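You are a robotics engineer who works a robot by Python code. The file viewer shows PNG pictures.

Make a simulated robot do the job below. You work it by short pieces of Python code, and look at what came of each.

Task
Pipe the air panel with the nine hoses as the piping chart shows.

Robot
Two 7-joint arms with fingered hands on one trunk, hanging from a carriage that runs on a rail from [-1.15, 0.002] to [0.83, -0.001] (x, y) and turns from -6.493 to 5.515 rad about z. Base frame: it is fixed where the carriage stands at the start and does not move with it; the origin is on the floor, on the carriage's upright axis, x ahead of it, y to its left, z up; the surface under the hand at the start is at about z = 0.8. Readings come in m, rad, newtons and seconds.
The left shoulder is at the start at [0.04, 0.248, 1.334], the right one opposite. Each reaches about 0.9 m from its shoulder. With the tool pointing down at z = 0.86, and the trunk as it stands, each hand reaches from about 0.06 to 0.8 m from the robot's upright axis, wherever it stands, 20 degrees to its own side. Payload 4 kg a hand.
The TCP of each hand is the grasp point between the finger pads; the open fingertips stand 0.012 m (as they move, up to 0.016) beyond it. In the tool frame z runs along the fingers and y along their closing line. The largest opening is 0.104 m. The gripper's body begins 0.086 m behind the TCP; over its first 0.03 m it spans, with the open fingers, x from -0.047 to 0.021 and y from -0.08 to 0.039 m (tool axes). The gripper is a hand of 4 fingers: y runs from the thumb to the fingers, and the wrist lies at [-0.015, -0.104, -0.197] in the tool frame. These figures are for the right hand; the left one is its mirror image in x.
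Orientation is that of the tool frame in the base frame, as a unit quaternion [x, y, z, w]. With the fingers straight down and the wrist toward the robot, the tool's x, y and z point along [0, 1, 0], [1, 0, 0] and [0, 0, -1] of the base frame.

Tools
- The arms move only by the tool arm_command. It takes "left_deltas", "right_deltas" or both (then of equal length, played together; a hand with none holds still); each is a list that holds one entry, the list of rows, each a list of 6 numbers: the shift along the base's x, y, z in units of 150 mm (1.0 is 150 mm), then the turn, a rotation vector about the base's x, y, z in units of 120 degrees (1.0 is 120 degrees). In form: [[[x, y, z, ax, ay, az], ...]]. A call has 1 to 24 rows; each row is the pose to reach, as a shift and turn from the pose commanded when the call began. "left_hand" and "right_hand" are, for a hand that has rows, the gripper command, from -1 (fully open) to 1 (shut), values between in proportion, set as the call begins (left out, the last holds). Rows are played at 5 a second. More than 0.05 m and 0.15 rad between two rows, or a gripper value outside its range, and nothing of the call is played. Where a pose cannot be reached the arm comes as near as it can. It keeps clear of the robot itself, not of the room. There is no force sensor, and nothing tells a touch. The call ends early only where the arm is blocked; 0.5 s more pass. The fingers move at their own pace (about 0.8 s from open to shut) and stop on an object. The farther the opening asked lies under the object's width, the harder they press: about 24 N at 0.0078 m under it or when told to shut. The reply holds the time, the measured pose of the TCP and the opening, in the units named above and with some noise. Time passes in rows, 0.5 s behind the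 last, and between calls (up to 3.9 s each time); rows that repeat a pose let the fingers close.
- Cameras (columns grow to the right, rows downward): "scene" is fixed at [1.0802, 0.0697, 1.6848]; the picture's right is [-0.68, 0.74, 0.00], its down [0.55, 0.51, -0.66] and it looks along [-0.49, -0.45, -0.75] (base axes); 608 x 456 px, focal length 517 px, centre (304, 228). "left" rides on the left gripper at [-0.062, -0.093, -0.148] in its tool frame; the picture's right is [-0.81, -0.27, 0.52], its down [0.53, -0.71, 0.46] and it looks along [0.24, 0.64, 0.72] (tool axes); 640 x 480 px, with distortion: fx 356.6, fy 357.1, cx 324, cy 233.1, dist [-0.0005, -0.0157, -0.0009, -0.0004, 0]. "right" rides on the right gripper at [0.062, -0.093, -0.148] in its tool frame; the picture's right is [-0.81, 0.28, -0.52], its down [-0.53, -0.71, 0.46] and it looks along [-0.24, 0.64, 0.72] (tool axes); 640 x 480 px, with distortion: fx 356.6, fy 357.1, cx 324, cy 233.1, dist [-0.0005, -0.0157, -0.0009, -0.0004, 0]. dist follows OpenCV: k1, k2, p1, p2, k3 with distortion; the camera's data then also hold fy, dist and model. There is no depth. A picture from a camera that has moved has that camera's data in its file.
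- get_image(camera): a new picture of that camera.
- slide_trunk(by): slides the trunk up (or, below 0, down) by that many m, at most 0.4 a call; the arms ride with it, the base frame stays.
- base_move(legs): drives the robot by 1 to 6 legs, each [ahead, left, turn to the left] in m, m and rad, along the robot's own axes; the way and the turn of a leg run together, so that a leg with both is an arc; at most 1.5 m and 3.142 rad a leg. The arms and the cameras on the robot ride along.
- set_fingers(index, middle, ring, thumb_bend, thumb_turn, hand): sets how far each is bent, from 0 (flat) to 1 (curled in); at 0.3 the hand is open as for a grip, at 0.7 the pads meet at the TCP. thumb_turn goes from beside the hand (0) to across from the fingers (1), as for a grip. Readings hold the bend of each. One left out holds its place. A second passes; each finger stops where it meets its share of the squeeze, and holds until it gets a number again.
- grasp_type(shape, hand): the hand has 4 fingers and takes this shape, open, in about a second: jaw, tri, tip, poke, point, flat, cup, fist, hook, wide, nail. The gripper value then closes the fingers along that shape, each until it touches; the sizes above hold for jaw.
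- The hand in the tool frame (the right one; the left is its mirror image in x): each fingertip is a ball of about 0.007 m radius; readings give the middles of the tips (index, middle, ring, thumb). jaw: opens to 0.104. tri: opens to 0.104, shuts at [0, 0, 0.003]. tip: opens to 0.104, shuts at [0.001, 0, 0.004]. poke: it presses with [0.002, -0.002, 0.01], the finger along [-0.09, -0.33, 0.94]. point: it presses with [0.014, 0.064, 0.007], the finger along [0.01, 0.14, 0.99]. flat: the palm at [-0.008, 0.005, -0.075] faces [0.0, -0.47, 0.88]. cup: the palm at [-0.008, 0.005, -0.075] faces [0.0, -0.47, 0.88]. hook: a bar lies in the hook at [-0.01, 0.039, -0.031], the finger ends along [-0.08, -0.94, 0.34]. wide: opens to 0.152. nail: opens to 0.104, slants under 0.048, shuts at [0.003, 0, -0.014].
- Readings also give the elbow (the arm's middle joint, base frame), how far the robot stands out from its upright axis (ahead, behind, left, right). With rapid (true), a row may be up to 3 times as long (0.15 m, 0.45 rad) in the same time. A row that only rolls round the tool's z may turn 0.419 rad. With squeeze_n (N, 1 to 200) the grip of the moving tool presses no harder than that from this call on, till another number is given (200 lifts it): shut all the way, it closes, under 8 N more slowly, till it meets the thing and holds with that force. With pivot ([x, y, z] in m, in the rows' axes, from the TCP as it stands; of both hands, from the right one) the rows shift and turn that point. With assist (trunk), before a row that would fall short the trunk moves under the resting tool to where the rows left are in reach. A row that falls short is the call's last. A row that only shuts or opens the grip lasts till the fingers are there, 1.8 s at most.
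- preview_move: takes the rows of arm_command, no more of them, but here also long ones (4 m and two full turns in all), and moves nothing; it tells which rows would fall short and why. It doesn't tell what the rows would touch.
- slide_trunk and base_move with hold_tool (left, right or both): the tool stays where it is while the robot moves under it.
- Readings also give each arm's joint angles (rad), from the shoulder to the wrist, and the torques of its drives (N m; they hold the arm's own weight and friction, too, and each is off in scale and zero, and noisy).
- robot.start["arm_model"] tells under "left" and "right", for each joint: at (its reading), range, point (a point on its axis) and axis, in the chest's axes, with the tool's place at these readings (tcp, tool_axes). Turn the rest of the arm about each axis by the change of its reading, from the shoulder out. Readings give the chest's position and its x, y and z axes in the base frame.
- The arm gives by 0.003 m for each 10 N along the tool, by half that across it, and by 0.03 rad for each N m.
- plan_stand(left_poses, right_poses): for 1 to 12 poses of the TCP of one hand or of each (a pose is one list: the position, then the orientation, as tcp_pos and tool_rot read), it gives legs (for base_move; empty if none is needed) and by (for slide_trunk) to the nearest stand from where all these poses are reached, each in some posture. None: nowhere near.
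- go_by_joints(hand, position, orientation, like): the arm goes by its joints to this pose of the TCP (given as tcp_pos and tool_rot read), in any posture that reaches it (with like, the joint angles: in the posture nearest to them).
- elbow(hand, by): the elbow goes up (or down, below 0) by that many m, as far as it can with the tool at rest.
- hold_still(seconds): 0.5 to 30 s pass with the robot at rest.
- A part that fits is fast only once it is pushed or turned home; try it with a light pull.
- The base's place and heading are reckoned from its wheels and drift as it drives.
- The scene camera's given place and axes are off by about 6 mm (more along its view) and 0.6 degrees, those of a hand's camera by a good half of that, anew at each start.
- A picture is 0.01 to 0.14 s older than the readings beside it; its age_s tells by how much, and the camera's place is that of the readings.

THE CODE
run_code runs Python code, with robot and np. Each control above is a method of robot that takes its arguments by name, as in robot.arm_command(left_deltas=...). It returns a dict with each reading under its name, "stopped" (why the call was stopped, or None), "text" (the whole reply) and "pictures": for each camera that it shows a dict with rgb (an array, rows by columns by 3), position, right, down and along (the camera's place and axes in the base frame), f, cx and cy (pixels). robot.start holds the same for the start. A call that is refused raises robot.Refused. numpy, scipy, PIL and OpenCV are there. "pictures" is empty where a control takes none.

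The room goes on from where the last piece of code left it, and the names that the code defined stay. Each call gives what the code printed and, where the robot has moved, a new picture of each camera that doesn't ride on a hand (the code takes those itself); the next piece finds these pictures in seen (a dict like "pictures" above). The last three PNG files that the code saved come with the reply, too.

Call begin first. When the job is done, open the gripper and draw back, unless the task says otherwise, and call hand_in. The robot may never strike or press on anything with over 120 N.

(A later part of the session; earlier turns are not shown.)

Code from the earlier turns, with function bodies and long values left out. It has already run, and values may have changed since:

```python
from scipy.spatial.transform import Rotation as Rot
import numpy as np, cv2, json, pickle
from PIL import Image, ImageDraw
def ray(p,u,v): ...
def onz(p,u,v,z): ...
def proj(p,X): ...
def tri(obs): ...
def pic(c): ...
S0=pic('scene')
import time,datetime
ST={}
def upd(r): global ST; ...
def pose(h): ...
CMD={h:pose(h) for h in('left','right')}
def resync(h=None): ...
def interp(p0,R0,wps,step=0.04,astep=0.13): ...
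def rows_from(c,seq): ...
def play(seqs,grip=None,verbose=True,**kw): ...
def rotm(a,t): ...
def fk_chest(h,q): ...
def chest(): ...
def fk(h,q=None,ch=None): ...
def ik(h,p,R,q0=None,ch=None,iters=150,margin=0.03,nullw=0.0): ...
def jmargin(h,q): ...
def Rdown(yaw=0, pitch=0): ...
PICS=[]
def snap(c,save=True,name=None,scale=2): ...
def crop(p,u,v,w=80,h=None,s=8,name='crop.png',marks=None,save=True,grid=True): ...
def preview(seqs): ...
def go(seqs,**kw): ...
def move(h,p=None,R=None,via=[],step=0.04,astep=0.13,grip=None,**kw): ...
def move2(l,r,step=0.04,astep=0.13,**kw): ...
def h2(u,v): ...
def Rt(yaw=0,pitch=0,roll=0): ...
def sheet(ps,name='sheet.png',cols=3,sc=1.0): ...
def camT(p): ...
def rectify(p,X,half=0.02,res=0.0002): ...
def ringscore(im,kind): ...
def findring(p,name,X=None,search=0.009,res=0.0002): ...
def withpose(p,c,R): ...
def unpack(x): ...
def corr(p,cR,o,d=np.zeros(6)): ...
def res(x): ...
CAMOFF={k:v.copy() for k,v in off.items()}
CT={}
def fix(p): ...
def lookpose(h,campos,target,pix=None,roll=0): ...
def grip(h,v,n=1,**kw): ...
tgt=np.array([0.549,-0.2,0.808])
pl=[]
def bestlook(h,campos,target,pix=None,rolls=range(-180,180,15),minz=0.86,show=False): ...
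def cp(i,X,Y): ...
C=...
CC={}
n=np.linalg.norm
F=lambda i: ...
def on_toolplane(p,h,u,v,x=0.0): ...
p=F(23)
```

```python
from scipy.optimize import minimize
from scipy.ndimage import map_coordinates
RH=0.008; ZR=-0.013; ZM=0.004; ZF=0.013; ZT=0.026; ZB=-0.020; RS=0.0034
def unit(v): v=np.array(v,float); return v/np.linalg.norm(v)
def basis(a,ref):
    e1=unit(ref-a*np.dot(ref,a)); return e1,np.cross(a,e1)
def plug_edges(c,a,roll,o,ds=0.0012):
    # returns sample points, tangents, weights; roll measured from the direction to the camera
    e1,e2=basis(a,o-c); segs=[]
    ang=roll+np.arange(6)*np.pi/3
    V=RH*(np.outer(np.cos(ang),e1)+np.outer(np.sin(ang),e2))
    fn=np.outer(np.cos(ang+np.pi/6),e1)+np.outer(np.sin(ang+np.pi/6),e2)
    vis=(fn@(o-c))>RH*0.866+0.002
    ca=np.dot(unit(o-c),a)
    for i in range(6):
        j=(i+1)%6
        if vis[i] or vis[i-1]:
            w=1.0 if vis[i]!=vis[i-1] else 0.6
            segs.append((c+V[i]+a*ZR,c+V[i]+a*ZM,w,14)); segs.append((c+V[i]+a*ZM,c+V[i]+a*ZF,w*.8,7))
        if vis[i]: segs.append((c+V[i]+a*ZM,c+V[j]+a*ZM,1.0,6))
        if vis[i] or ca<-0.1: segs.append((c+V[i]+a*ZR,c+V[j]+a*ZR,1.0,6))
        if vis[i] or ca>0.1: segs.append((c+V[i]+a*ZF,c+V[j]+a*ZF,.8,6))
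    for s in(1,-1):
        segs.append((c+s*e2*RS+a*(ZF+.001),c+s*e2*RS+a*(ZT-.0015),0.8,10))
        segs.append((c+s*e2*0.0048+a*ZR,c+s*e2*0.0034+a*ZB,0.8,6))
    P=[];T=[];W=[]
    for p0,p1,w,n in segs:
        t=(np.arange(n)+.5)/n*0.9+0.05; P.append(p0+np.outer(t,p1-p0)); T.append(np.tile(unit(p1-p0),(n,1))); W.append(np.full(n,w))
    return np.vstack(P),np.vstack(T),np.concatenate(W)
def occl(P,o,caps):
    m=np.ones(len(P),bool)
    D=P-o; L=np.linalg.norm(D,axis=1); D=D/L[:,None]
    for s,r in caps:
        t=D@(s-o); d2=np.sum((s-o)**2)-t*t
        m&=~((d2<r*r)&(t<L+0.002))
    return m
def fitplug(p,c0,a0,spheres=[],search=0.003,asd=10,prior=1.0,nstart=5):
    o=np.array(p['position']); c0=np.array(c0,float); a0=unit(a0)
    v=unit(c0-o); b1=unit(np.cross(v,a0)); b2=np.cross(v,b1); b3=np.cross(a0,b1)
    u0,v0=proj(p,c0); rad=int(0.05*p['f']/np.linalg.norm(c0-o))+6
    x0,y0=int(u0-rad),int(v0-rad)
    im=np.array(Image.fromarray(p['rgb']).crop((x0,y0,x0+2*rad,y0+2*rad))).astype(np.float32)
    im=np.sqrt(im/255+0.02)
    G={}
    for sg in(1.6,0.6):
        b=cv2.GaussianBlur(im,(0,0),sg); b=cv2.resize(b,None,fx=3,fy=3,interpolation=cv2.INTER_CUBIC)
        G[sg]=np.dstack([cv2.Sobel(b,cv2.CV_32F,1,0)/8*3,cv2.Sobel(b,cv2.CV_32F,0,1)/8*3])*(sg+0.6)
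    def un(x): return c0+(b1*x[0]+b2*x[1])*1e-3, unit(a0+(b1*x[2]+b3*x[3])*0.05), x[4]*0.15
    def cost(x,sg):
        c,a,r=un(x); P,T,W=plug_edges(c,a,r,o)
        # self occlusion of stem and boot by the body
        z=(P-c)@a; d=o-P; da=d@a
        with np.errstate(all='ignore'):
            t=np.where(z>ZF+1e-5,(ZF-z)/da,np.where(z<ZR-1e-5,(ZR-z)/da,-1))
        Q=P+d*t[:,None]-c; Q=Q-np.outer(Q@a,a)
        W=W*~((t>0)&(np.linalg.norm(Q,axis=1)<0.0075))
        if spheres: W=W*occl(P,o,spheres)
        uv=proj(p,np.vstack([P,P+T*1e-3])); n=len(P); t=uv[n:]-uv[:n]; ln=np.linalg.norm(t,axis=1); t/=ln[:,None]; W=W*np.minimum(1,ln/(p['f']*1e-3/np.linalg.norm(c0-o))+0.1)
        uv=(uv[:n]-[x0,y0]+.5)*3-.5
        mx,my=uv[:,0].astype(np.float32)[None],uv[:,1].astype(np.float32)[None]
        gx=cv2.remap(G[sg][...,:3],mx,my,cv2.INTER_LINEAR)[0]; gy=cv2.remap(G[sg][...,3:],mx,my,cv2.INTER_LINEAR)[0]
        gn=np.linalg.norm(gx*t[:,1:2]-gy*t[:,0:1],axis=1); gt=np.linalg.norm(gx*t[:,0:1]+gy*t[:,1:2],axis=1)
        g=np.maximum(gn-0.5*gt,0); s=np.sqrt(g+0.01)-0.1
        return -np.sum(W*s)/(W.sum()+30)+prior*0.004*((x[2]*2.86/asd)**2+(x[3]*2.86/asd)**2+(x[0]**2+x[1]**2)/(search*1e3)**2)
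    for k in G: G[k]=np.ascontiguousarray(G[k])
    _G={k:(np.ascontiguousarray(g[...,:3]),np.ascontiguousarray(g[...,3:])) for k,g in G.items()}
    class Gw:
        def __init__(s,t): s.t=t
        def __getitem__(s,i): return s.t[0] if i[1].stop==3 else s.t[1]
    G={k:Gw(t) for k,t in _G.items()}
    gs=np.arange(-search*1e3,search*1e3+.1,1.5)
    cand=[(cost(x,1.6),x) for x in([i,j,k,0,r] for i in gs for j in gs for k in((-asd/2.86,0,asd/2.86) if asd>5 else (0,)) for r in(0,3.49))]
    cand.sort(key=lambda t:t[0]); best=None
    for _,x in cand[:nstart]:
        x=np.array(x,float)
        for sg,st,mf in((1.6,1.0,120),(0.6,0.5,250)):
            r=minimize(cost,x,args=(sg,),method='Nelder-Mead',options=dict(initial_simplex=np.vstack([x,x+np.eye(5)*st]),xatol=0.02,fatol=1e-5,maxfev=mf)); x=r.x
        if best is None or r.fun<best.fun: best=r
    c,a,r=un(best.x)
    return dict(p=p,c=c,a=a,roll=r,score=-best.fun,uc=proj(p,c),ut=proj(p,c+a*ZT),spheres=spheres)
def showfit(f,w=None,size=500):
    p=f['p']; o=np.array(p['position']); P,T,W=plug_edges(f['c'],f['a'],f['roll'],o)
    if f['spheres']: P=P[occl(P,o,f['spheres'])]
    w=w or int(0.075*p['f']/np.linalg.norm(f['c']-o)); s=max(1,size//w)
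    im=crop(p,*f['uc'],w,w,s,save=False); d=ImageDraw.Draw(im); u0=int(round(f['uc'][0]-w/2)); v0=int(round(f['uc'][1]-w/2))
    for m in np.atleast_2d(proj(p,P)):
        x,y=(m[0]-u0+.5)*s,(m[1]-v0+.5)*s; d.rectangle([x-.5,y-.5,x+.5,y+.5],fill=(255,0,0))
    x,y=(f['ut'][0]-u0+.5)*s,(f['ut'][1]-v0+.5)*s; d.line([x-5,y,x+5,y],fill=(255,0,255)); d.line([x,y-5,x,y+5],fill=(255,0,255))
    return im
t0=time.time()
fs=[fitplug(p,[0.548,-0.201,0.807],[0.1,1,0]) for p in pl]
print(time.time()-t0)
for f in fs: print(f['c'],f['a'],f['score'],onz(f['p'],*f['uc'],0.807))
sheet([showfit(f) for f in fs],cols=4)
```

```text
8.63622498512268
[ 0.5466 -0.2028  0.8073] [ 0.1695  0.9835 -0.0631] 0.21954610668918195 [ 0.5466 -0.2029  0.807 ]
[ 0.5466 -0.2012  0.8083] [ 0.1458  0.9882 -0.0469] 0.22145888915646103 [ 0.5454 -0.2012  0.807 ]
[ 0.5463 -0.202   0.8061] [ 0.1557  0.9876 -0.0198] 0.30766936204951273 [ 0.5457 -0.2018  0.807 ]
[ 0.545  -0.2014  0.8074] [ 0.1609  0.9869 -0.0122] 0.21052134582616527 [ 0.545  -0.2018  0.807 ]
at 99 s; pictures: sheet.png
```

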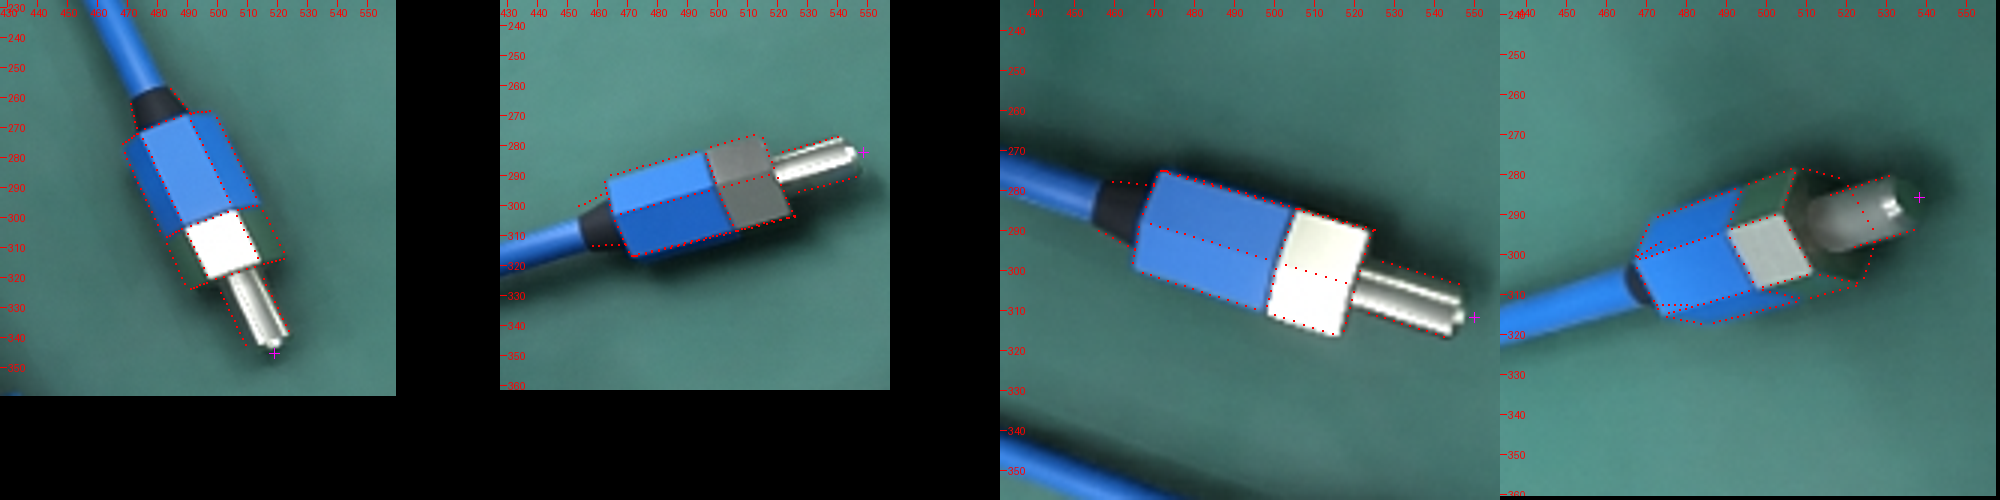

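```python
TH=42
def Rg(h,a,hd,th=None):
    th=np.radians(TH if th is None else th)
    a=unit(a); hd=unit(np.array(hd,float)-a*np.dot(hd,a))
    z=np.cos(th)*a+np.sin(th)*hd; e=-np.sin(th)*a+np.cos(th)*hd
    x=e if h=='right' else -e
    return Rot.from_matrix(np.array([x,np.cross(z,x),z]).T)
DOWN=np.array([0,0,-1.]); UP=-DOWN
def az(d): return np.array([np.cos(np.radians(d)),np.sin(np.radians(d)),0])
def stand(x,hd,z):
    return np.array([x,0,z]),Rot.from_euler('z',hd,degrees=True).as_matrix()
SEED={'left':np.array([0.1,0.8,-0.8,1.8,0,-0.6,0.8]),'right':np.array([0.1,0.8,-0.8,1.8,0,-0.6,0.8])}
def ikpath(h,wps,ch,q0=None):
    q=SEED[h] if q0 is None else q0; seq=[wps[0]]+interp(*wps[0],wps[1:],0.08,0.3); out=[]
    for i,(p,R) in enumerate(seq):
        q,e=ik(h,p,R,q,ch,iters=80 if i==0 else 12,nullw=0.15)
        out.append((q,e))
    return np.array([o[0] for o in out]),max(o[1] for o in out)
# rough plugs from the scene picture (body centre, point on the hose 4 cm back)
S=lambda u,v:onz(S0,u/3-.33,v/3-.33,0.807)
RP={'b1n':((1135,910),(1090,868)),'b1f':((746,524),(780,565)),'b2n':((1118,983),(1070,948)),'b2f':((679,593),(720,628)),
'b3n':((907,1066),(878,1010)),'b3f':((539,626),(580,668)),'b4n':((1140,1070),(1085,1035)),'b4f':((590,714),(645,742)),
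'y1n':((1074,1128),(1020,1092)),'y1f':((540,741),(590,775)),'y2n':((876,1095),(828,1055)),'y2f':((422,690),(465,730)),
'y3n':((947,1270),(897,1228)),'y3f':((448,809),(492,850)),'y4n':((843,1277),(790,1240)),'y4f':((287,873),(338,908)),'kn':((963,820),(970,770))}
PL={k:(S(*v[0]),unit(S(*v[0])-S(*v[1]))) for k,v in RP.items()}
dd=np.array([0.5457,-0.2018,0.807])-PL['b1n'][0]; print(dd)
for k in PL: PL[k]=(PL[k][0]+dd,PL[k][1]); print(k,PL[k][0],np.degrees(np.arctan2(PL[k][1][1],PL[k][1][0])).round())
for key in('kn','b1n','b1f'):
  for h in('left','right'):
    c,a=PL[key]; best=[]
    for x in np.arange(0.0,0.85,0.2):
      for hd in(-120,-90,-60):
        ch=stand(x,hd,1.45); sgn=1 if h=='left' else -1
        p0=ch[0]+ch[1]@[0.42,0.2*sgn,-0.42]
        Q,e=ikpath(h,[(p0,Rt(hd+90,10,0)),(c+[0,0,0.1],Rg(h,a,DOWN)),(c,Rg(h,a,DOWN))],ch)
        if e<0.002: best.append((jmargin(h,Q[-1]).min().round(2),round(x,2),hd,Q[-1].round(2)))
    best.sort(key=lambda t:-t[0]); print(key,h,len(best)); [print('   ',b) for b in best[:4]]
```

```text
[-0.0084  0.008   0.    ]
b1n [ 0.5457 -0.2018  0.807 ] 81.0
b1f [ 0.4589 -0.6717  0.807 ] -105.0
b2n [ 0.598  -0.1761  0.807 ] 91.0
b2f [ 0.5511 -0.6521  0.807 ] -95.0
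b3n [ 0.7335 -0.2369  0.807 ] 68.0
b3f [ 0.6496 -0.7058  0.807 ] -97.0
b4n [ 0.6379 -0.1284  0.807 ] 96.0
b4f [ 0.681  -0.6058  0.807 ] -79.0
y1n [ 0.6956 -0.1347  0.807 ] 96.0
y1f [ 0.7226 -0.6126  0.807 ] -85.0
y2n [ 0.7606 -0.2377  0.807 ] 91.0
y2f [ 0.7513 -0.7179  0.807 ] -92.0
y3n [ 0.8116 -0.1342  0.807 ] 92.0
y3f [ 0.8057 -0.6113  0.807 ] -91.0
y4n [ 0.8543 -0.175   0.807 ] 98.0
y4f [ 0.9129 -0.6476  0.807 ] -82.0
kn [ 0.5672 -0.3363  0.807 ] 35.0
kn left 9
    (np.float64(0.77), np.float64(0.0), -120, array([-0.18,  1.17, -1.2 ,  1.36,  0.27, -1.23,  1.94]))
    (np.float64(0.69), np.float64(0.0), -90, array([ 0.21,  0.81, -1.03,  1.18, -0.12, -1.31,  1.29]))
    (np.float64(0.45), np.float64(0.0), -60, array([ 0.63,  0.13, -1.2 ,  0.48, -0.38, -1.02,  1.04]))
    (np.float64(0.38), np.float64(0.2), -60, array([ 0.46, -0.02, -1.22,  0.74, -0.49, -1.4 ,  1.08]))
kn right 4
    (np.float64(0.52), np.float64(0.8), -60, array([ 0.31,  0.97, -1.3 ,  1.08,  1.98, -1.4 ,  2.49]))
    (np.float64(0.23), np.float64(0.6), -60, array([ 0.61,  0.67, -1.57,  1.06,  2.09, -1.31,  2.78]))
    (np.float64(0.19), np.float64(0.4), -60, array([ 0.72, -0.03, -1.48,  0.23,  2.05, -1.48,  2.73]))
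    (np.float64(0.19), np.float64(0.8), -90, array([ 0.74,  0.17, -1.57,  0.22,  1.73, -1.73,  2.24]))
b1n left 9
    (np.float64(0.83), np.float64(0.0), -120, array([-0.18,  1.18, -1.24,  1.32,  1.01, -1.18,  2.12]))
    (np.float64(0.45), np.float64(0.2), -120, array([ 0.04,  0.99, -1.28,  1.55,  0.97, -1.56,  2.41]))
    (np.float64(0.41), np.float64(0.0), -90, array([ 0.35,  0.89, -1.3 ,  1.16,  0.62, -1.59,  1.76]))
    (np.float64(0.4), np.float64(0.0), -60, array([ 0.65,  0.15, -1.21,  0.43,  0.1 , -1.49,  1.33]))
b1n right 5
    (np.float64(0.42), np.float64(0.8), -60, array([ 0.22,  0.92, -1.4 ,  1.5 ,  1.29, -1.51,  2.59]))
    (np.float64(0.31), np.float64(0.8), -90, array([ 0.72,  0.47, -1.86,  1.19,  1.31, -1.7 ,  2.4 ]))
    (np.float64(0.25), np.float64(0.6), -90, array([ 0.69, -0.07, -1.89,  0.75,  1.45, -1.76,  2.48]))
    (np.float64(0.22), np.float64(0.6), -60, array([ 0.66,  0.48, -1.81,  1.27,  1.64, -1.48,  2.78]))
b1f left 3
    (np.float64(0.78), np.float64(0.4), -120, array([ 0.34,  0.67, -0.9 ,  0.81, -0.24,  0.44, -0.11]))
    (np.float64(0.34), np.float64(0.2), -120, array([ 0.24,  0.62, -0.09,  0.37, -0.96,  1.02, -0.07]))
    (np.float64(0.34), np.float64(0.6), -120, array([ 0.66,  0.23, -1.18,  0.38, -0.02,  0.35, -0.21]))
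b1f right 3
    (np.float64(1.04), np.float64(0.6), -60, array([ 0.08,  0.7 , -0.64,  1.07, -1.67, -0.17,  1.49]))
    (np.float64(0.8), np.float64(0.4), -60, array([ 0.43,  0.4 , -0.98,  0.85, -0.92, -0.34,  0.82]))
    (np.float64(0.56), np.float64(0.8), -60, array([ 0.29,  1.  , -1.39,  0.79, -1.99, -0.61,  2.44]))
at 99 s; pictures: none, as the robot has not moved
```

```python
move('left',[0.57,-0.30,0.93],Rt(20,0,0),via=[([0.55,-0.28,0.98],CMD['left'][1])])
move('left',[0.61,-0.33,0.865],Rt(35,0,0))
a=fix(snap('left',scale=1))
f1=fitplug(a,*PL['kn'],search=0.006,asd=15)
move('left',[0.60,-0.40,0.875],Rt(10,20,0))
b=fix(snap('left',save=False))
f2=fitplug(b,f1['c'],f1['a'],search=0.004,asd=10)
def fuse(fs):
    c,e1=tri([(f['p'],*f['uc']) for f in fs])
    N=np.array([unit(np.cross(f['c']-f['p']['position'],f['a'])) for f in fs]); a0=unit(np.mean([f['a'] for f in fs],0))
    M=N.T@N+0.03*sum(np.eye(3)-np.outer(f['a'],f['a']) for f in fs)
    a=np.linalg.eigh(M)[1][:,0]; a*=np.sign(a@a0)
    return c,a,np.abs(e1).max()
print(fuse([f1,f2]),[ (onz(f['p'],*f['uc'],0.807),f['a'],f['score']) for f in (f1,f2)])
sheet([showfit(f1,100,700),showfit(f2,100,700)])
```

```text
left [ 0.5669 -0.3007  0.93  ] err [-0.0031 -0.0007  0.    ] aerr [ 0.0046 -0.0032  0.0029] open 0.0364 q [0.093, 0.894, -1.232, 1.99, -0.305, -1.241, 1.794]
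left [ 0.6049 -0.3288  0.8629] err [-0.0051  0.0012 -0.0021] aerr [ 0.0063 -0.0001  0.0048] open 0.0364 q [0.101, 0.764, -1.169, 1.693, -0.264, -1.201, 1.958]
pic 32 left
left [ 0.5967 -0.4005  0.8736] err [-0.0033 -0.0005 -0.0014] aerr [ 0.0043 -0.0032 -0.0044] open 0.0364 q [0.435, 0.785, -1.243, 1.52, 0.464, -0.908, 1.162]
pic 33 left
(array([ 0.5683, -0.3355,  0.8077]), array([ 0.7999,  0.5952, -0.0768]), np.float64(0.2)) [(array([ 0.5687, -0.3357,  0.807 ]), array([ 0.8032,  0.5885, -0.0922]), np.float64(0.1918657979660466)), (array([ 0.5683, -0.3355,  0.807 ]), array([ 0.7988,  0.5963, -0.0796]), np.float64(0.21327345287955354))]
at 106 s; pictures: scene, left.png, sheet.png
```

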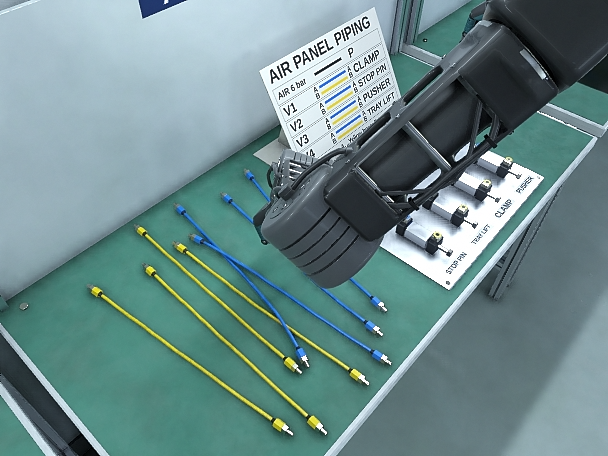

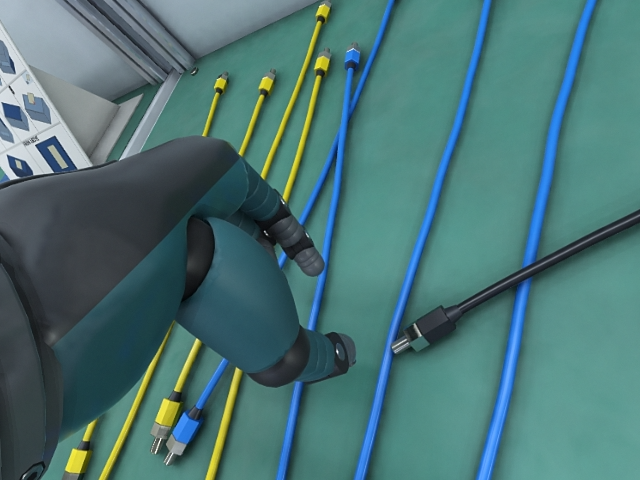

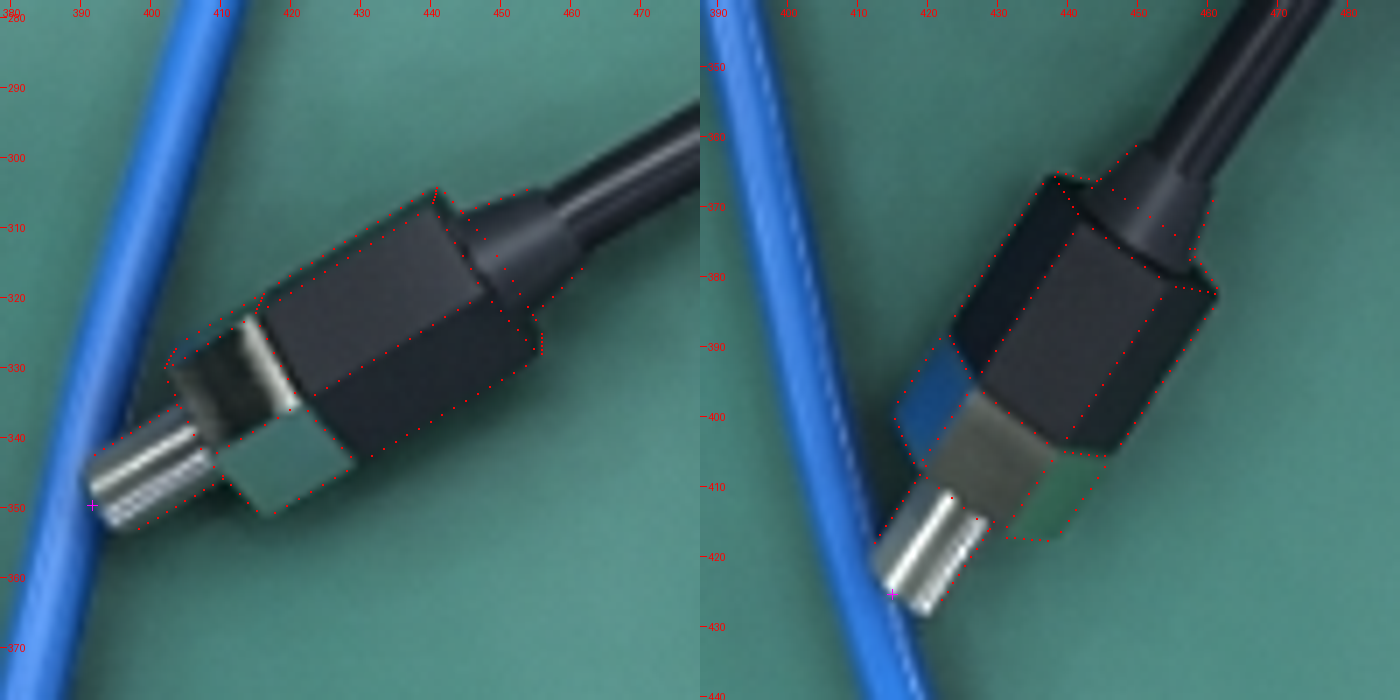

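```python
CTN={h:(CT[h][0]-(CT[h][1]*Rot.from_rotvec(CAMOFF[h][3:]).inv()).apply(CAMOFF[h][:3]),CT[h][1]*Rot.from_rotvec(CAMOFF[h][3:]).inv()) for h in CT}
def est(h,p=None):
    p=p or pic(h); c,Rc=camT(p); R1=Rc*CTN[h][1].inv(); t,R0=pose(h)
    R=Rot.from_quat([R1.as_quat(),R0.as_quat()]).mean()
    return (t+c-R.apply(CTN[h][0]))/2,R
def relabel(h,g=0.7):
    t,R=est(h); c,Rc=CMD[h]
    CMD[h]=(c+g*(t-c),Rot.from_rotvec(g*(R*Rc.inv()).as_rotvec())*Rc)
    return t,R
def moveacc(h,p,R=None,via=[],tol=0.0008,n=2,**kw):
    R=CMD[h][1] if R is None else R
    move(h,p,R,via=via,verbose=False,**kw)
    for i in range(n):
        t,Rm=relabel(h)
        if np.linalg.norm(t-p)<tol and (Rm*R.inv()).magnitude()<0.006: break
        move(h,p,R,verbose=False)
    t,Rm=est(h); print(h,'at',t,'err',((t-p)*1000).round(1),'aerr',((Rm*R.inv()).as_rotvec()*1000).round(0),'q',np.round(ST[h+'_joint angles'],2))
def gval(w): return 1-2*w/0.104
BALL=np.array([0,0,0.0035])
for uv in((400,315),(410,285),(390,350),(520,320)): print(onz(a,*uv,0.803))
kc,ka,_=fuse([f1,f2])
g=kc-0.005*ka; g[2]=0.808
R=Rg('left',ka*[1,1,0],DOWN,90)
grip('left',gval(0.024))
moveacc('left',g-R.apply(BALL)+[0,0,0.022],R,via=[(g+[0,0,0.06],R)])
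print(ST['left_opening'],ST['left_fingertips'])
a=fix(snap('left',save=False)); 
crop(a,350,310,200,200,5,marks=proj(a,[g,g+R.apply([0,0.019,0]),g-R.apply([0,0.019,0])]))
```

```text
[ 0.5887 -0.342   0.803 ]
[ 0.5853 -0.3617  0.803 ]
[ 0.5913 -0.3203  0.803 ]
[ 0.5232 -0.3465  0.803 ]
left at [ 0.5642 -0.3385  0.8333] err [-0.2  0.  -0.2] aerr [3. 8. 1.] q [ 0.14  0.61 -1.2   1.53 -0.29 -1.21  1.99]
0.0217 [[0.0005, 0.0183, 0.0037], [0.0087, -0.0042, -0.0468], [0.0246, -0.0071, -0.0547], [0.0002, -0.0198, 0.0026]]
pic 34 left
at 110 s; pictures: scene, crop.png
```

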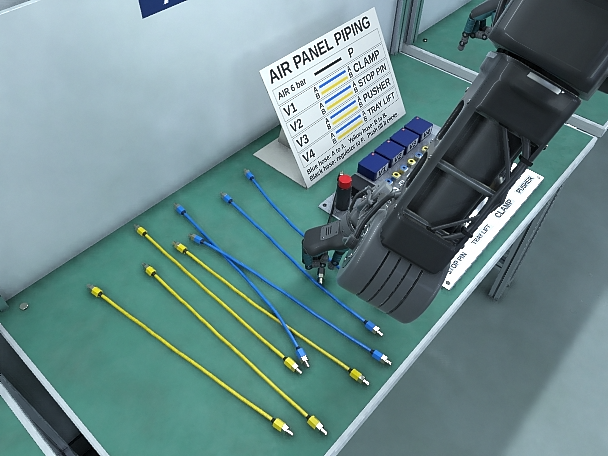

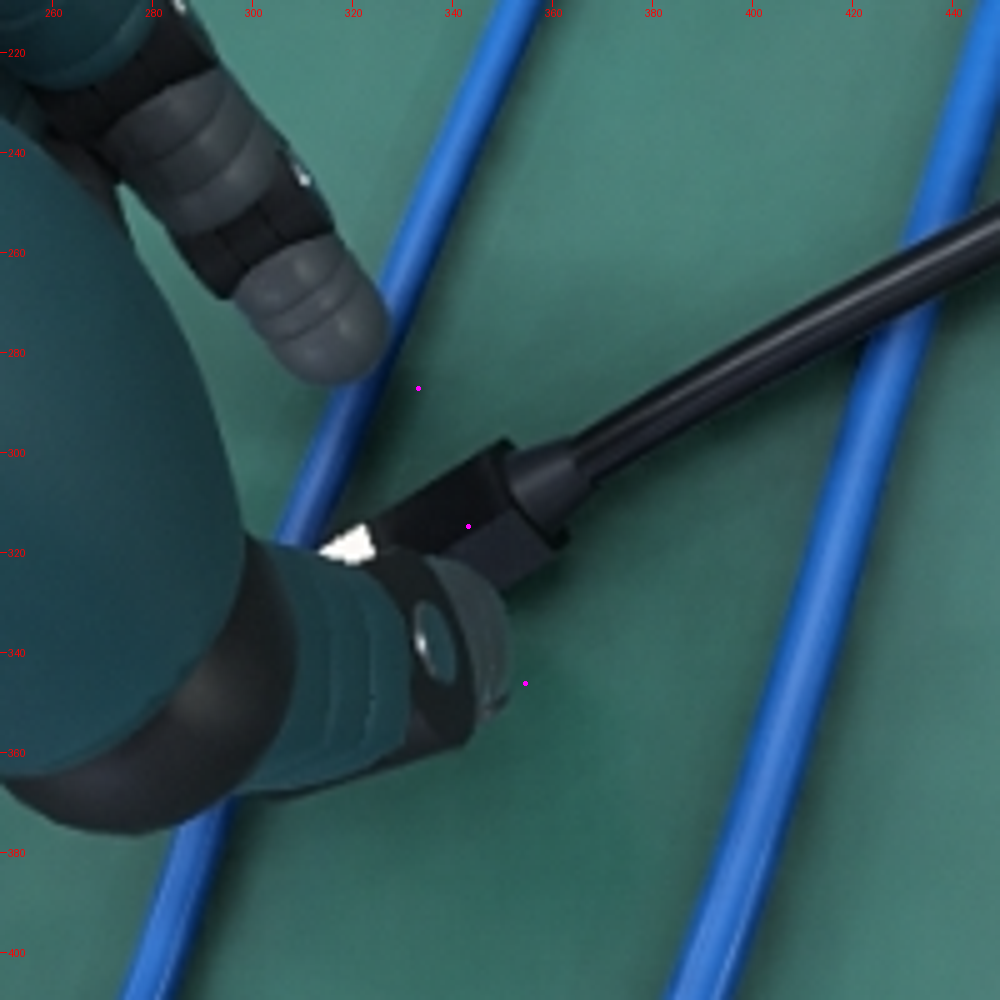

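```python
move('left',g-R.apply(BALL),R,step=0.008)
a0=fix(snap('left',save=False))
grip('left',1.0,n=3); print(ST['left_opening'],ST['left_fingertips'],pose('left')[0])
a1=fix(snap('left',save=False))
move('left',g-R.apply(BALL)+[0,0,0.05],R,step=0.012); print(ST['left_opening'],ST['left_fingertips'])
a2=fix(snap('left',scale=1))
sheet([crop(x,330,295,120,120,5,save=False) for x in(a0,a1,a2)])
```

```text
left [ 0.5651 -0.3379  0.8134] err [0.0008 0.0006 0.0019] aerr [-0.0006  0.0082  0.0032] open 0.0222 q [0.14, 0.565, -1.206, 1.436, -0.316, -1.154, 2.014]
pic 35 left
0.0116 [[-0.0011, 0.0122, 0.0035], [0.0093, -0.004, -0.05], [0.0246, -0.0068, -0.0583], [-0.0004, -0.0124, 0.0027]] [ 0.5653 -0.3386  0.8114]
pic 36 left
left [ 0.5651 -0.3372  0.8622] err [0.0008 0.0013 0.0007] aerr [0.0019 0.007  0.0032] open 0.0 q [0.134, 0.663, -1.189, 1.649, -0.265, -1.265, 1.962]
0.0 [[-0.0021, 0.0045, 0.004], [0.0091, -0.0039, -0.0496], [0.0252, -0.0072, -0.0573], [0.0003, -0.0055, 0.0022]]
pic 37 left
at 114 s; pictures: scene, left.png, sheet.png
```

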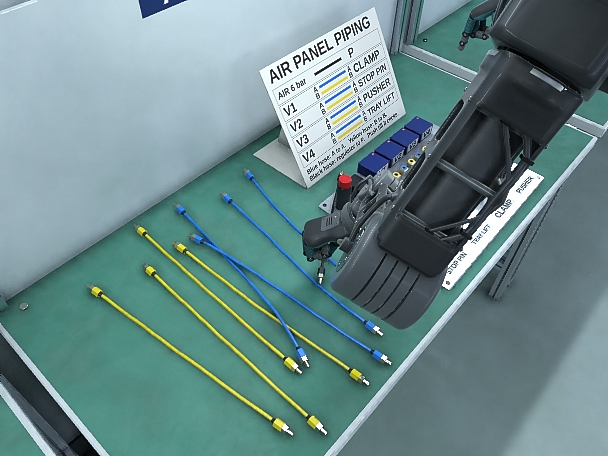

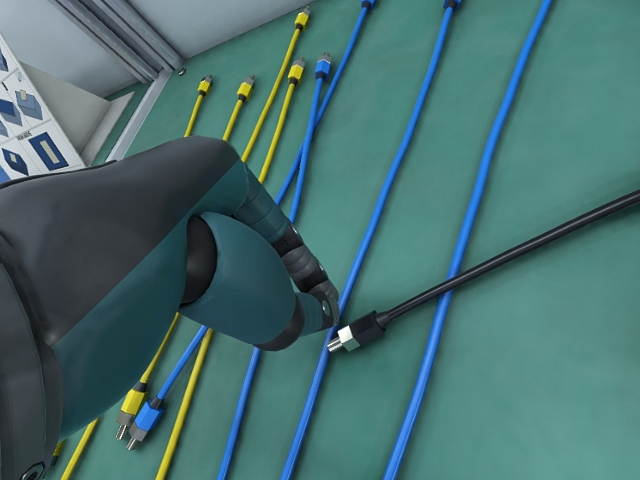

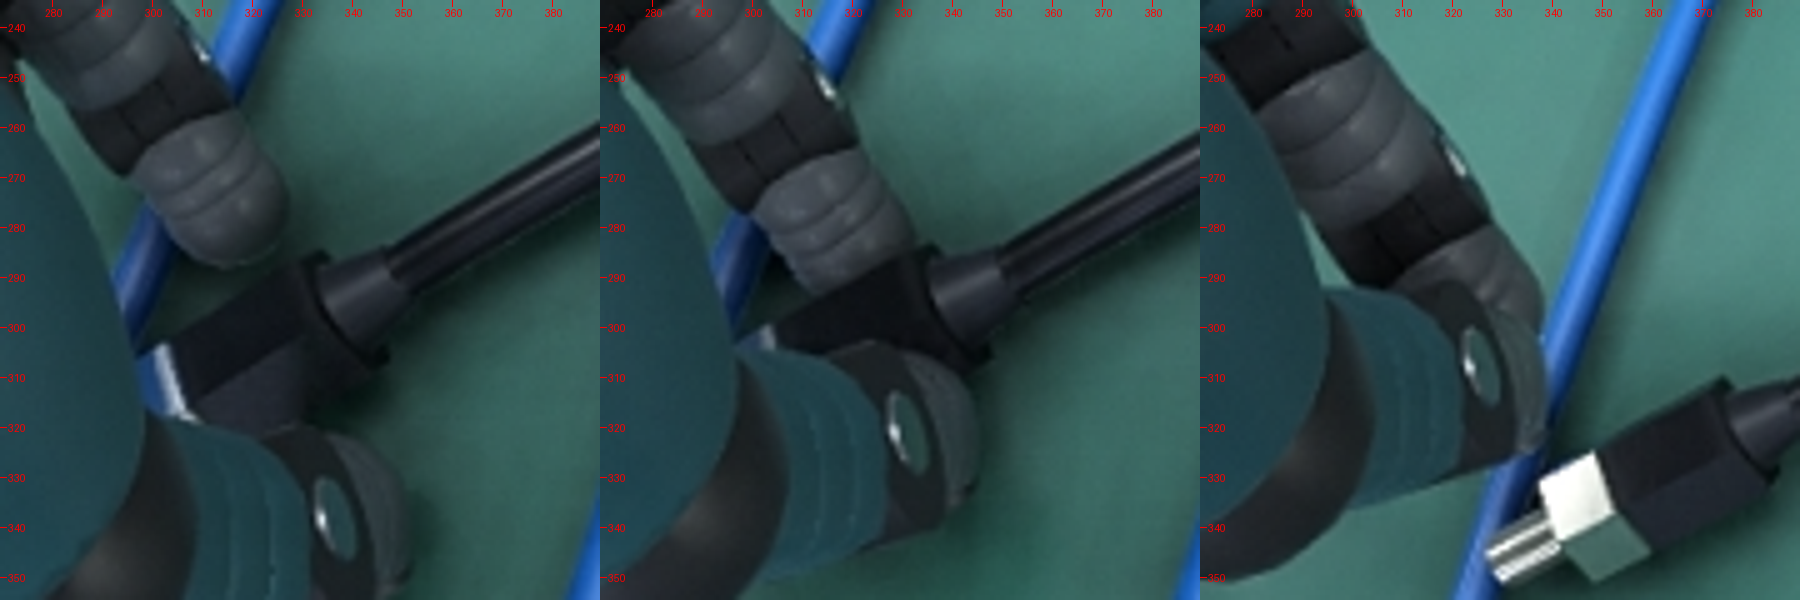

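```python
def toolcam(p,h=None):
    # own camera expressed in own tool frame
    h=h or p['cam']; return withpose(p,CT[h][0],CT[h][1])
def circles(p,u,v,w,s,balls):
    im=crop(p,u,v,w,w,s,save=False); d=ImageDraw.Draw(im); u0=int(round(u-w/2)); v0=int(round(v-w/2))
    for c,r in balls:
        c=np.array(c); e1,e2=basis(unit(c-p['position']),np.array([0.3,0.2,1.])); t=np.linspace(0,6.283,40)
        for m in proj(p,c+r*(np.outer(np.cos(t),e1)+np.outer(np.sin(t),e2))):
            x,y=(m[0]-u0+.5)*s,(m[1]-v0+.5)*s; d.ellipse([x-1,y-1,x+1,y+1],fill=(255,0,0))
    return im
i0=circles(toolcam(a0),330,305,110,8,[([0.0005,0.0183,0.0037],0.007),([0.0002,-0.0198,0.0026],0.0075)])
i1=circles(toolcam(a1),330,305,110,8,[([-0.0011,0.0122,0.0035],0.007),([-0.0004,-0.0124,0.0027],0.0075)])
sheet([i0,i1])
for x in(a0,a1,a2):
    f=fitplug(x,kc,ka,search=0.003,asd=5); t,Rr=x['tcp']['left']; Rr=Rot.from_quat(Rr)
    X=onz(x,*f['uc'],0.8077); Rc=camT(x)[1]; Xc=Rc.inv().apply(X-x['position']); print(X,f['a'],f['score'],'in tool',CT['left'][0]+CT['left'][1].apply(Xc))
```

```text
[ 0.568  -0.3352  0.8077] [ 0.796   0.6027 -0.0566] 0.10977899335577163 in tool [ 0.0047 -0.0001  0.005 ]
[ 0.5697 -0.337   0.8077] [ 0.8287  0.5596 -0.0131] 0.07989402979390905 in tool [0.004  0.0008 0.0048]
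[ 0.5694 -0.3341  0.8077] [ 0.8288  0.5541 -0.0779] 0.23874015248669886 in tool [0.0034 0.0009 0.0541]
at 114 s; pictures: sheet.png
```

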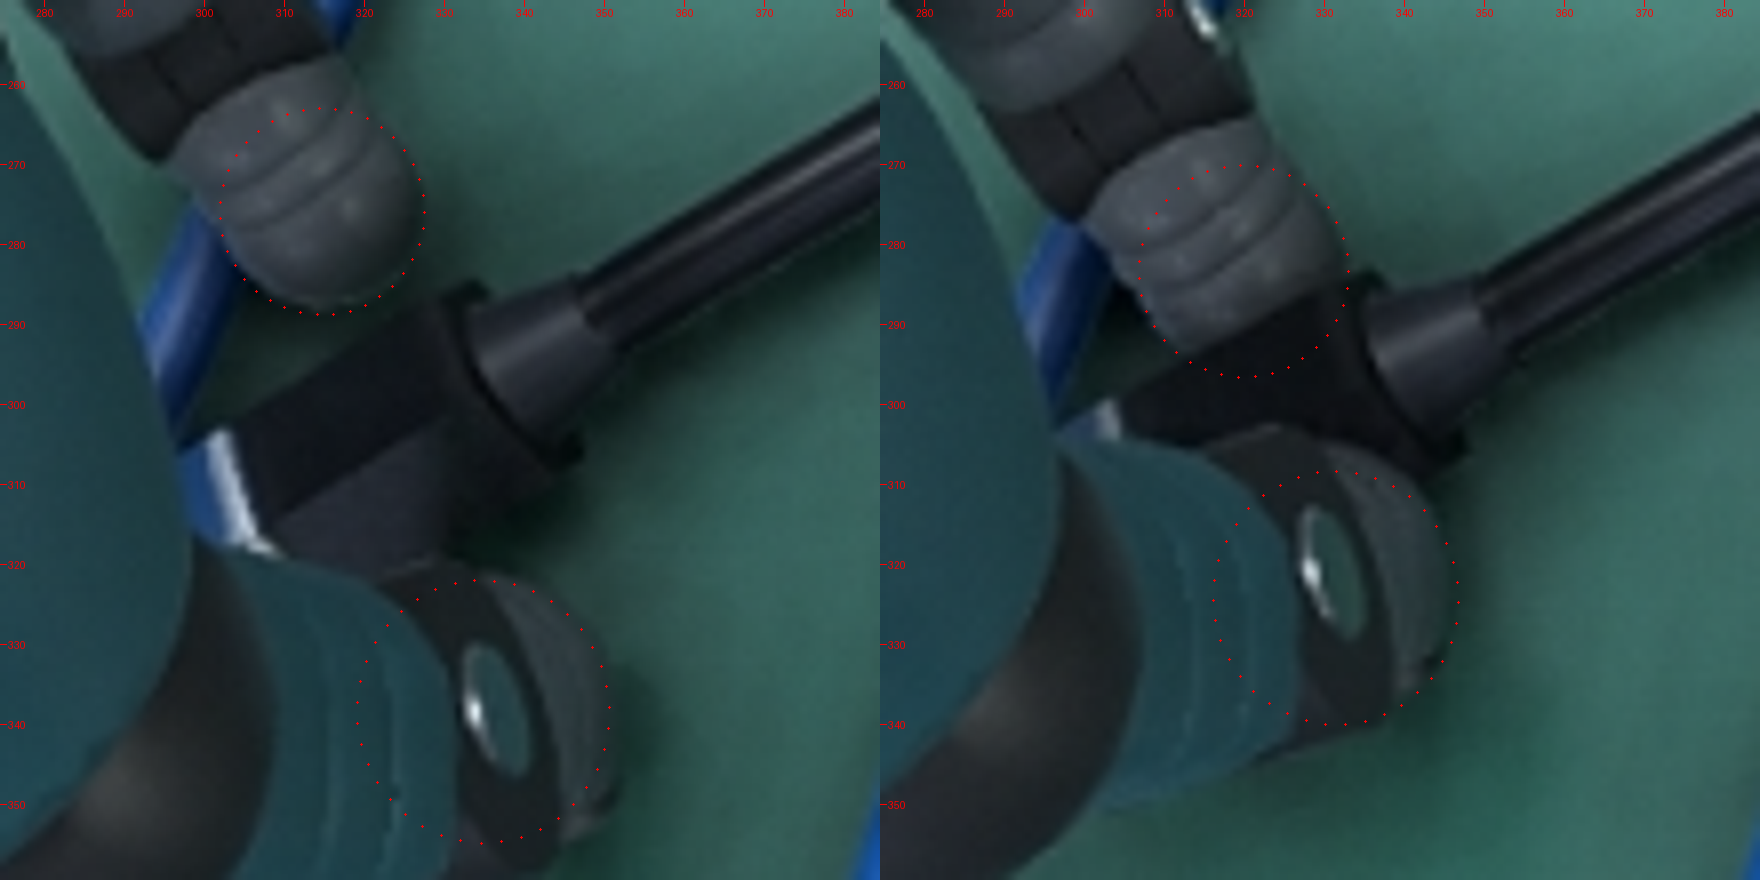

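```python
grip('left',gval(0.026),n=2)
kc=np.array([0.5690,-0.3348,0.8077]); ka=unit([0.829,0.554,-0.078])
g=kc-0.002*ka; g[2]=0.8055
R=Rg('left',ka*[1,1,0],DOWN,90)
moveacc('left',g-R.apply(BALL)+[0,0,0.015],R)
move('left',g-R.apply(BALL),R,step=0.005); print(ST['left_opening'],ST['left_fingertips'])
a0=fix(snap('left',save=False))
grip('left',1.0,n=3,squeeze_n=10); print(ST['left_opening'],ST['left_fingertips'],pose('left')[0])
a1=fix(snap('left',save=False))
move('left',g-R.apply(BALL)+[0,0,0.03],R,step=0.008); print(ST['left_opening'],ST['left_fingertips'])
a2=fix(snap('left',save=False))
upd(robot.hold_still(seconds=5)); print(ST['left_opening'],ST['left_fingertips'])
a3=fix(snap('left',save=False))
sheet([crop(x,330,295,100,100,5,save=False) for x in(a0,a1,a2,a3)],cols=4)
```

```text
left at [ 0.5672 -0.337   0.824 ] err [-0.1 -1.1  0. ] aerr [ 1. -4.  5.] q [ 0.15  0.61 -1.23  1.5  -0.31 -1.16  1.99]
left [ 0.5673 -0.3372  0.8119] err [-0.     -0.0013  0.0029] aerr [ 0.0012 -0.0038  0.0057] open 0.0237 q [0.148, 0.581, -1.23, 1.44, -0.326, -1.134, 2.0]
0.0237 [[0.0009, 0.0191, 0.0042], [0.0096, -0.0039, -0.0473], [0.0245, -0.0067, -0.0556], [-0.0003, -0.0208, 0.0031]]
pic 38 left
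0.0074 [[-0.001, 0.0111, 0.0037], [0.0093, -0.0029, -0.0493], [0.0247, -0.0068, -0.0572], [0.0009, -0.0135, 0.0045]] [ 0.5657 -0.3362  0.813 ]
pic 39 left
left [ 0.5675 -0.3378  0.8395] err [ 0.0002 -0.0019  0.0005] aerr [ 0.0044 -0.0008  0.0057] open 0.0001 q [0.138, 0.637, -1.21, 1.564, -0.3, -1.192, 1.96]
0.0001 [[-0.002, 0.0045, 0.0039], [0.008, -0.0043, -0.0483], [0.0248, -0.0072, -0.0556], [0.0001, -0.0064, 0.0025]]
pic 40 left
0.0001 [[-0.0053, 0.0032, 0.0041], [0.008, -0.0026, -0.0593], [0.0249, -0.0037, -0.066], [0.0002, -0.0038, 0.0024]]
pic 41 left
at 130 s; pictures: scene, sheet.png
```

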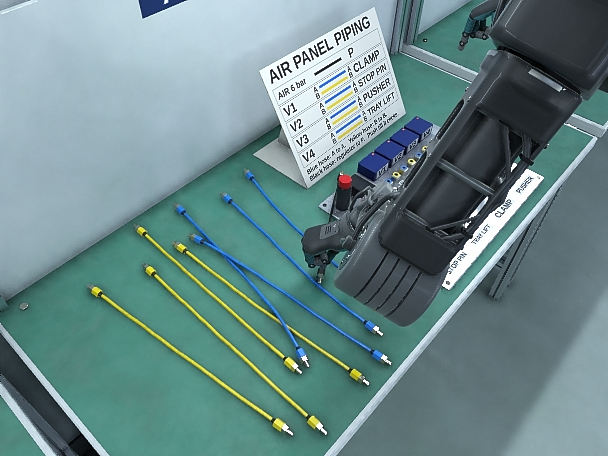

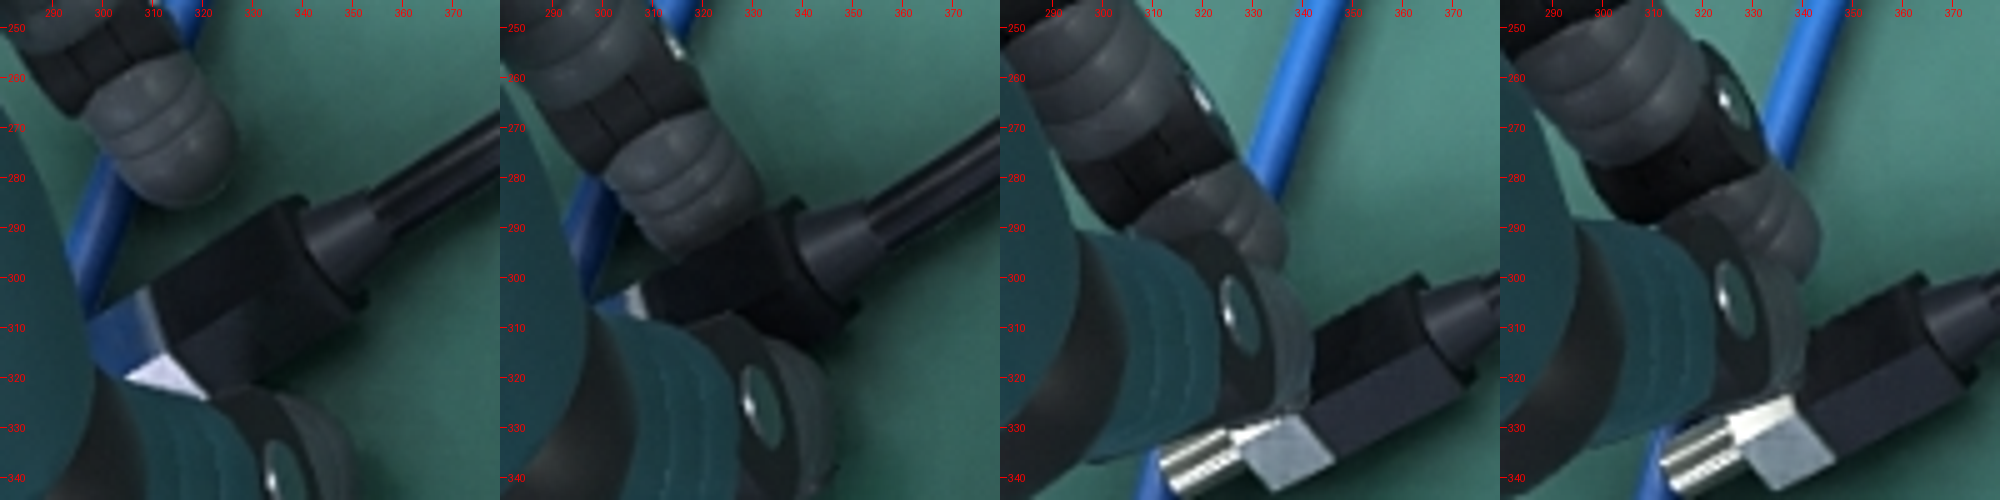

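```python
move('left',g-R.apply(BALL)+[0,0,0.04],R)
upd(robot.grasp_type(shape='nail',hand='left'))
grip('left',gval(0.026),n=2,squeeze_n=5); print(ST['left_opening'],ST['left_fingertips'])
a=fix(snap('left',save=False)); f=fitplug(a,kc,ka,search=0.004,asd=8); kc=onz(a,*f['uc'],0.8077); ka=f['a']; print(kc,ka,f['score'])
NAIL=np.array([-0.002,-0.001,-0.0143])
R=Rg('left',ka*[1,1,0],DOWN,90)
g=kc-0.002*ka; g[2]=0.806
moveacc('left',g-R.apply(NAIL)+[0,0,0.015],R)
move('left',g-R.apply(NAIL),R,step=0.005); print(ST['left_opening'],ST['left_fingertips'])
a0=fix(snap('left',save=False))
grip('left',1.0,n=3,squeeze_n=5); print(ST['left_opening'],ST['left_fingertips'],pose('left')[0])
a1=fix(snap('left',save=False))
move('left',g-R.apply(NAIL)+[0,0,0.03],R,step=0.008); print(ST['left_opening'],ST['left_fingertips'])
a2=fix(snap('left',save=False))
upd(robot.hold_still(seconds=5)); print(ST['left_opening'],ST['left_fingertips'])
a3=fix(snap('left',save=False))
sheet([crop(x,315,285,100,100,5,save=False) for x in(a0,a1,a2,a3)],cols=4)
```

```text
left [ 0.567  -0.3359  0.8498] err [-0.0003  0.      0.0008] aerr [ 0.0025 -0.0013  0.0013] open 0.0001 q [0.134, 0.654, -1.203, 1.604, -0.293, -1.213, 1.948]
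0.0254 [[-0.0011, 0.0193, -0.014], [0.0089, -0.0029, -0.0478], [0.0248, -0.0076, -0.0568], [-0.0016, -0.0204, -0.015]]
pic 42 left
[ 0.5682 -0.335   0.8077] [ 0.8475  0.5296 -0.036 ] 0.22304028688636232
left at [ 0.5679 -0.3354  0.8073] err [-0.8  0.5  0.6] aerr [-6.  5. -5.] q [ 0.14  0.59 -1.24  1.43 -0.35 -1.09  1.99]
left [ 0.5681 -0.337   0.7946] err [-0.0006 -0.0011  0.0029] aerr [-0.008   0.006  -0.0055] open 0.0262 q [0.145, 0.56, -1.237, 1.367, -0.367, -1.059, 2.012]
0.0262 [[-0.0016, 0.0205, -0.0145], [0.0091, -0.0028, -0.0466], [0.0248, -0.0063, -0.0545], [-0.0014, -0.0212, -0.0146]]
pic 43 left
0.0097 [[-0.0042, 0.0102, -0.0126], [0.0066, -0.0033, -0.0502], [0.0252, -0.0069, -0.0584], [-0.0025, -0.0146, -0.0146]] [ 0.5687 -0.3369  0.7948]
pic 44 left
left [ 0.5695 -0.3358  0.8247] err [0.0008 0.0001 0.003 ] aerr [-0.0055  0.0047 -0.0075] open 0.0073 q [0.152, 0.628, -1.246, 1.503, -0.323, -1.129, 1.983]
0.0073 [[-0.0042, 0.0102, -0.0126], [0.0073, -0.0033, -0.0573], [0.025, -0.0047, -0.0643], [-0.0028, -0.0142, -0.0156]]
pic 45 left
0.0073 [[-0.0042, 0.0102, -0.0126], [0.0073, -0.0033, -0.0573], [0.025, -0.0047, -0.0643], [-0.0028, -0.0142, -0.0156]]
pic 46 left
at 145 s; pictures: scene, sheet.png
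```

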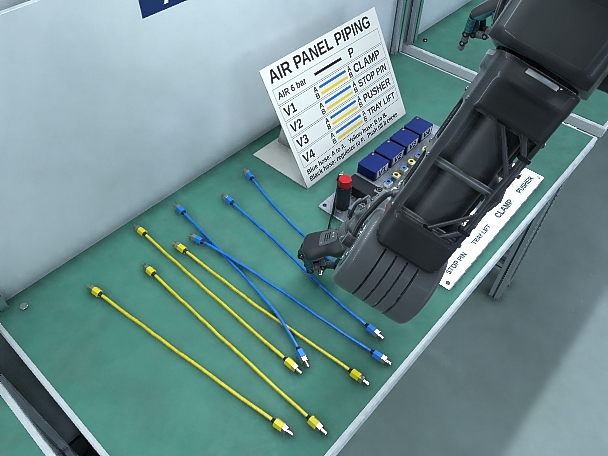

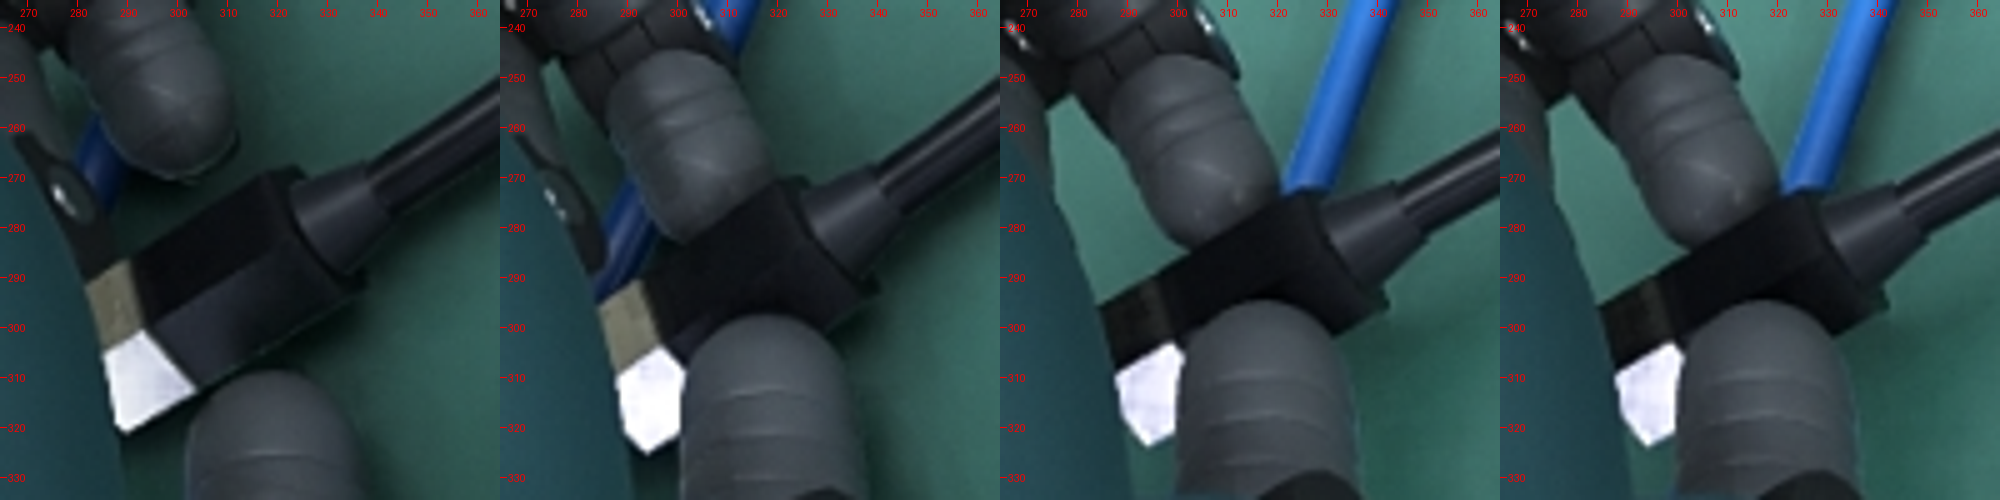

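```python
move('left',[0.545,-0.36,0.93],step=0.015); print(ST['left_opening'])
s1=pic('scene'); a1=snap('left',save=False)
move('left',[0.52,-0.39,1.02],step=0.015); print(ST['left_opening'])
a2=snap('left',save=False); b2=snap('right',save=False)
sheet([a1,a2,b2])
```

```text
left [ 0.5456 -0.3592  0.9304] err [0.0006 0.0008 0.0004] aerr [-0.0049  0.0027 -0.0055] open 0.0074 q [0.195, 0.724, -1.182, 1.854, -0.197, -1.372, 1.824]
0.0074
pic 47 left
left [ 0.5192 -0.3896  1.0217] err [-0.0008  0.0004  0.0017] aerr [-0.0049  0.0027 -0.0055] open 0.0073 q [0.288, 0.71, -1.112, 2.042, -0.082, -1.583, 1.693]
0.0073
pic 48 left
pic 49 right
at 149 s; pictures: scene, sheet.png
```

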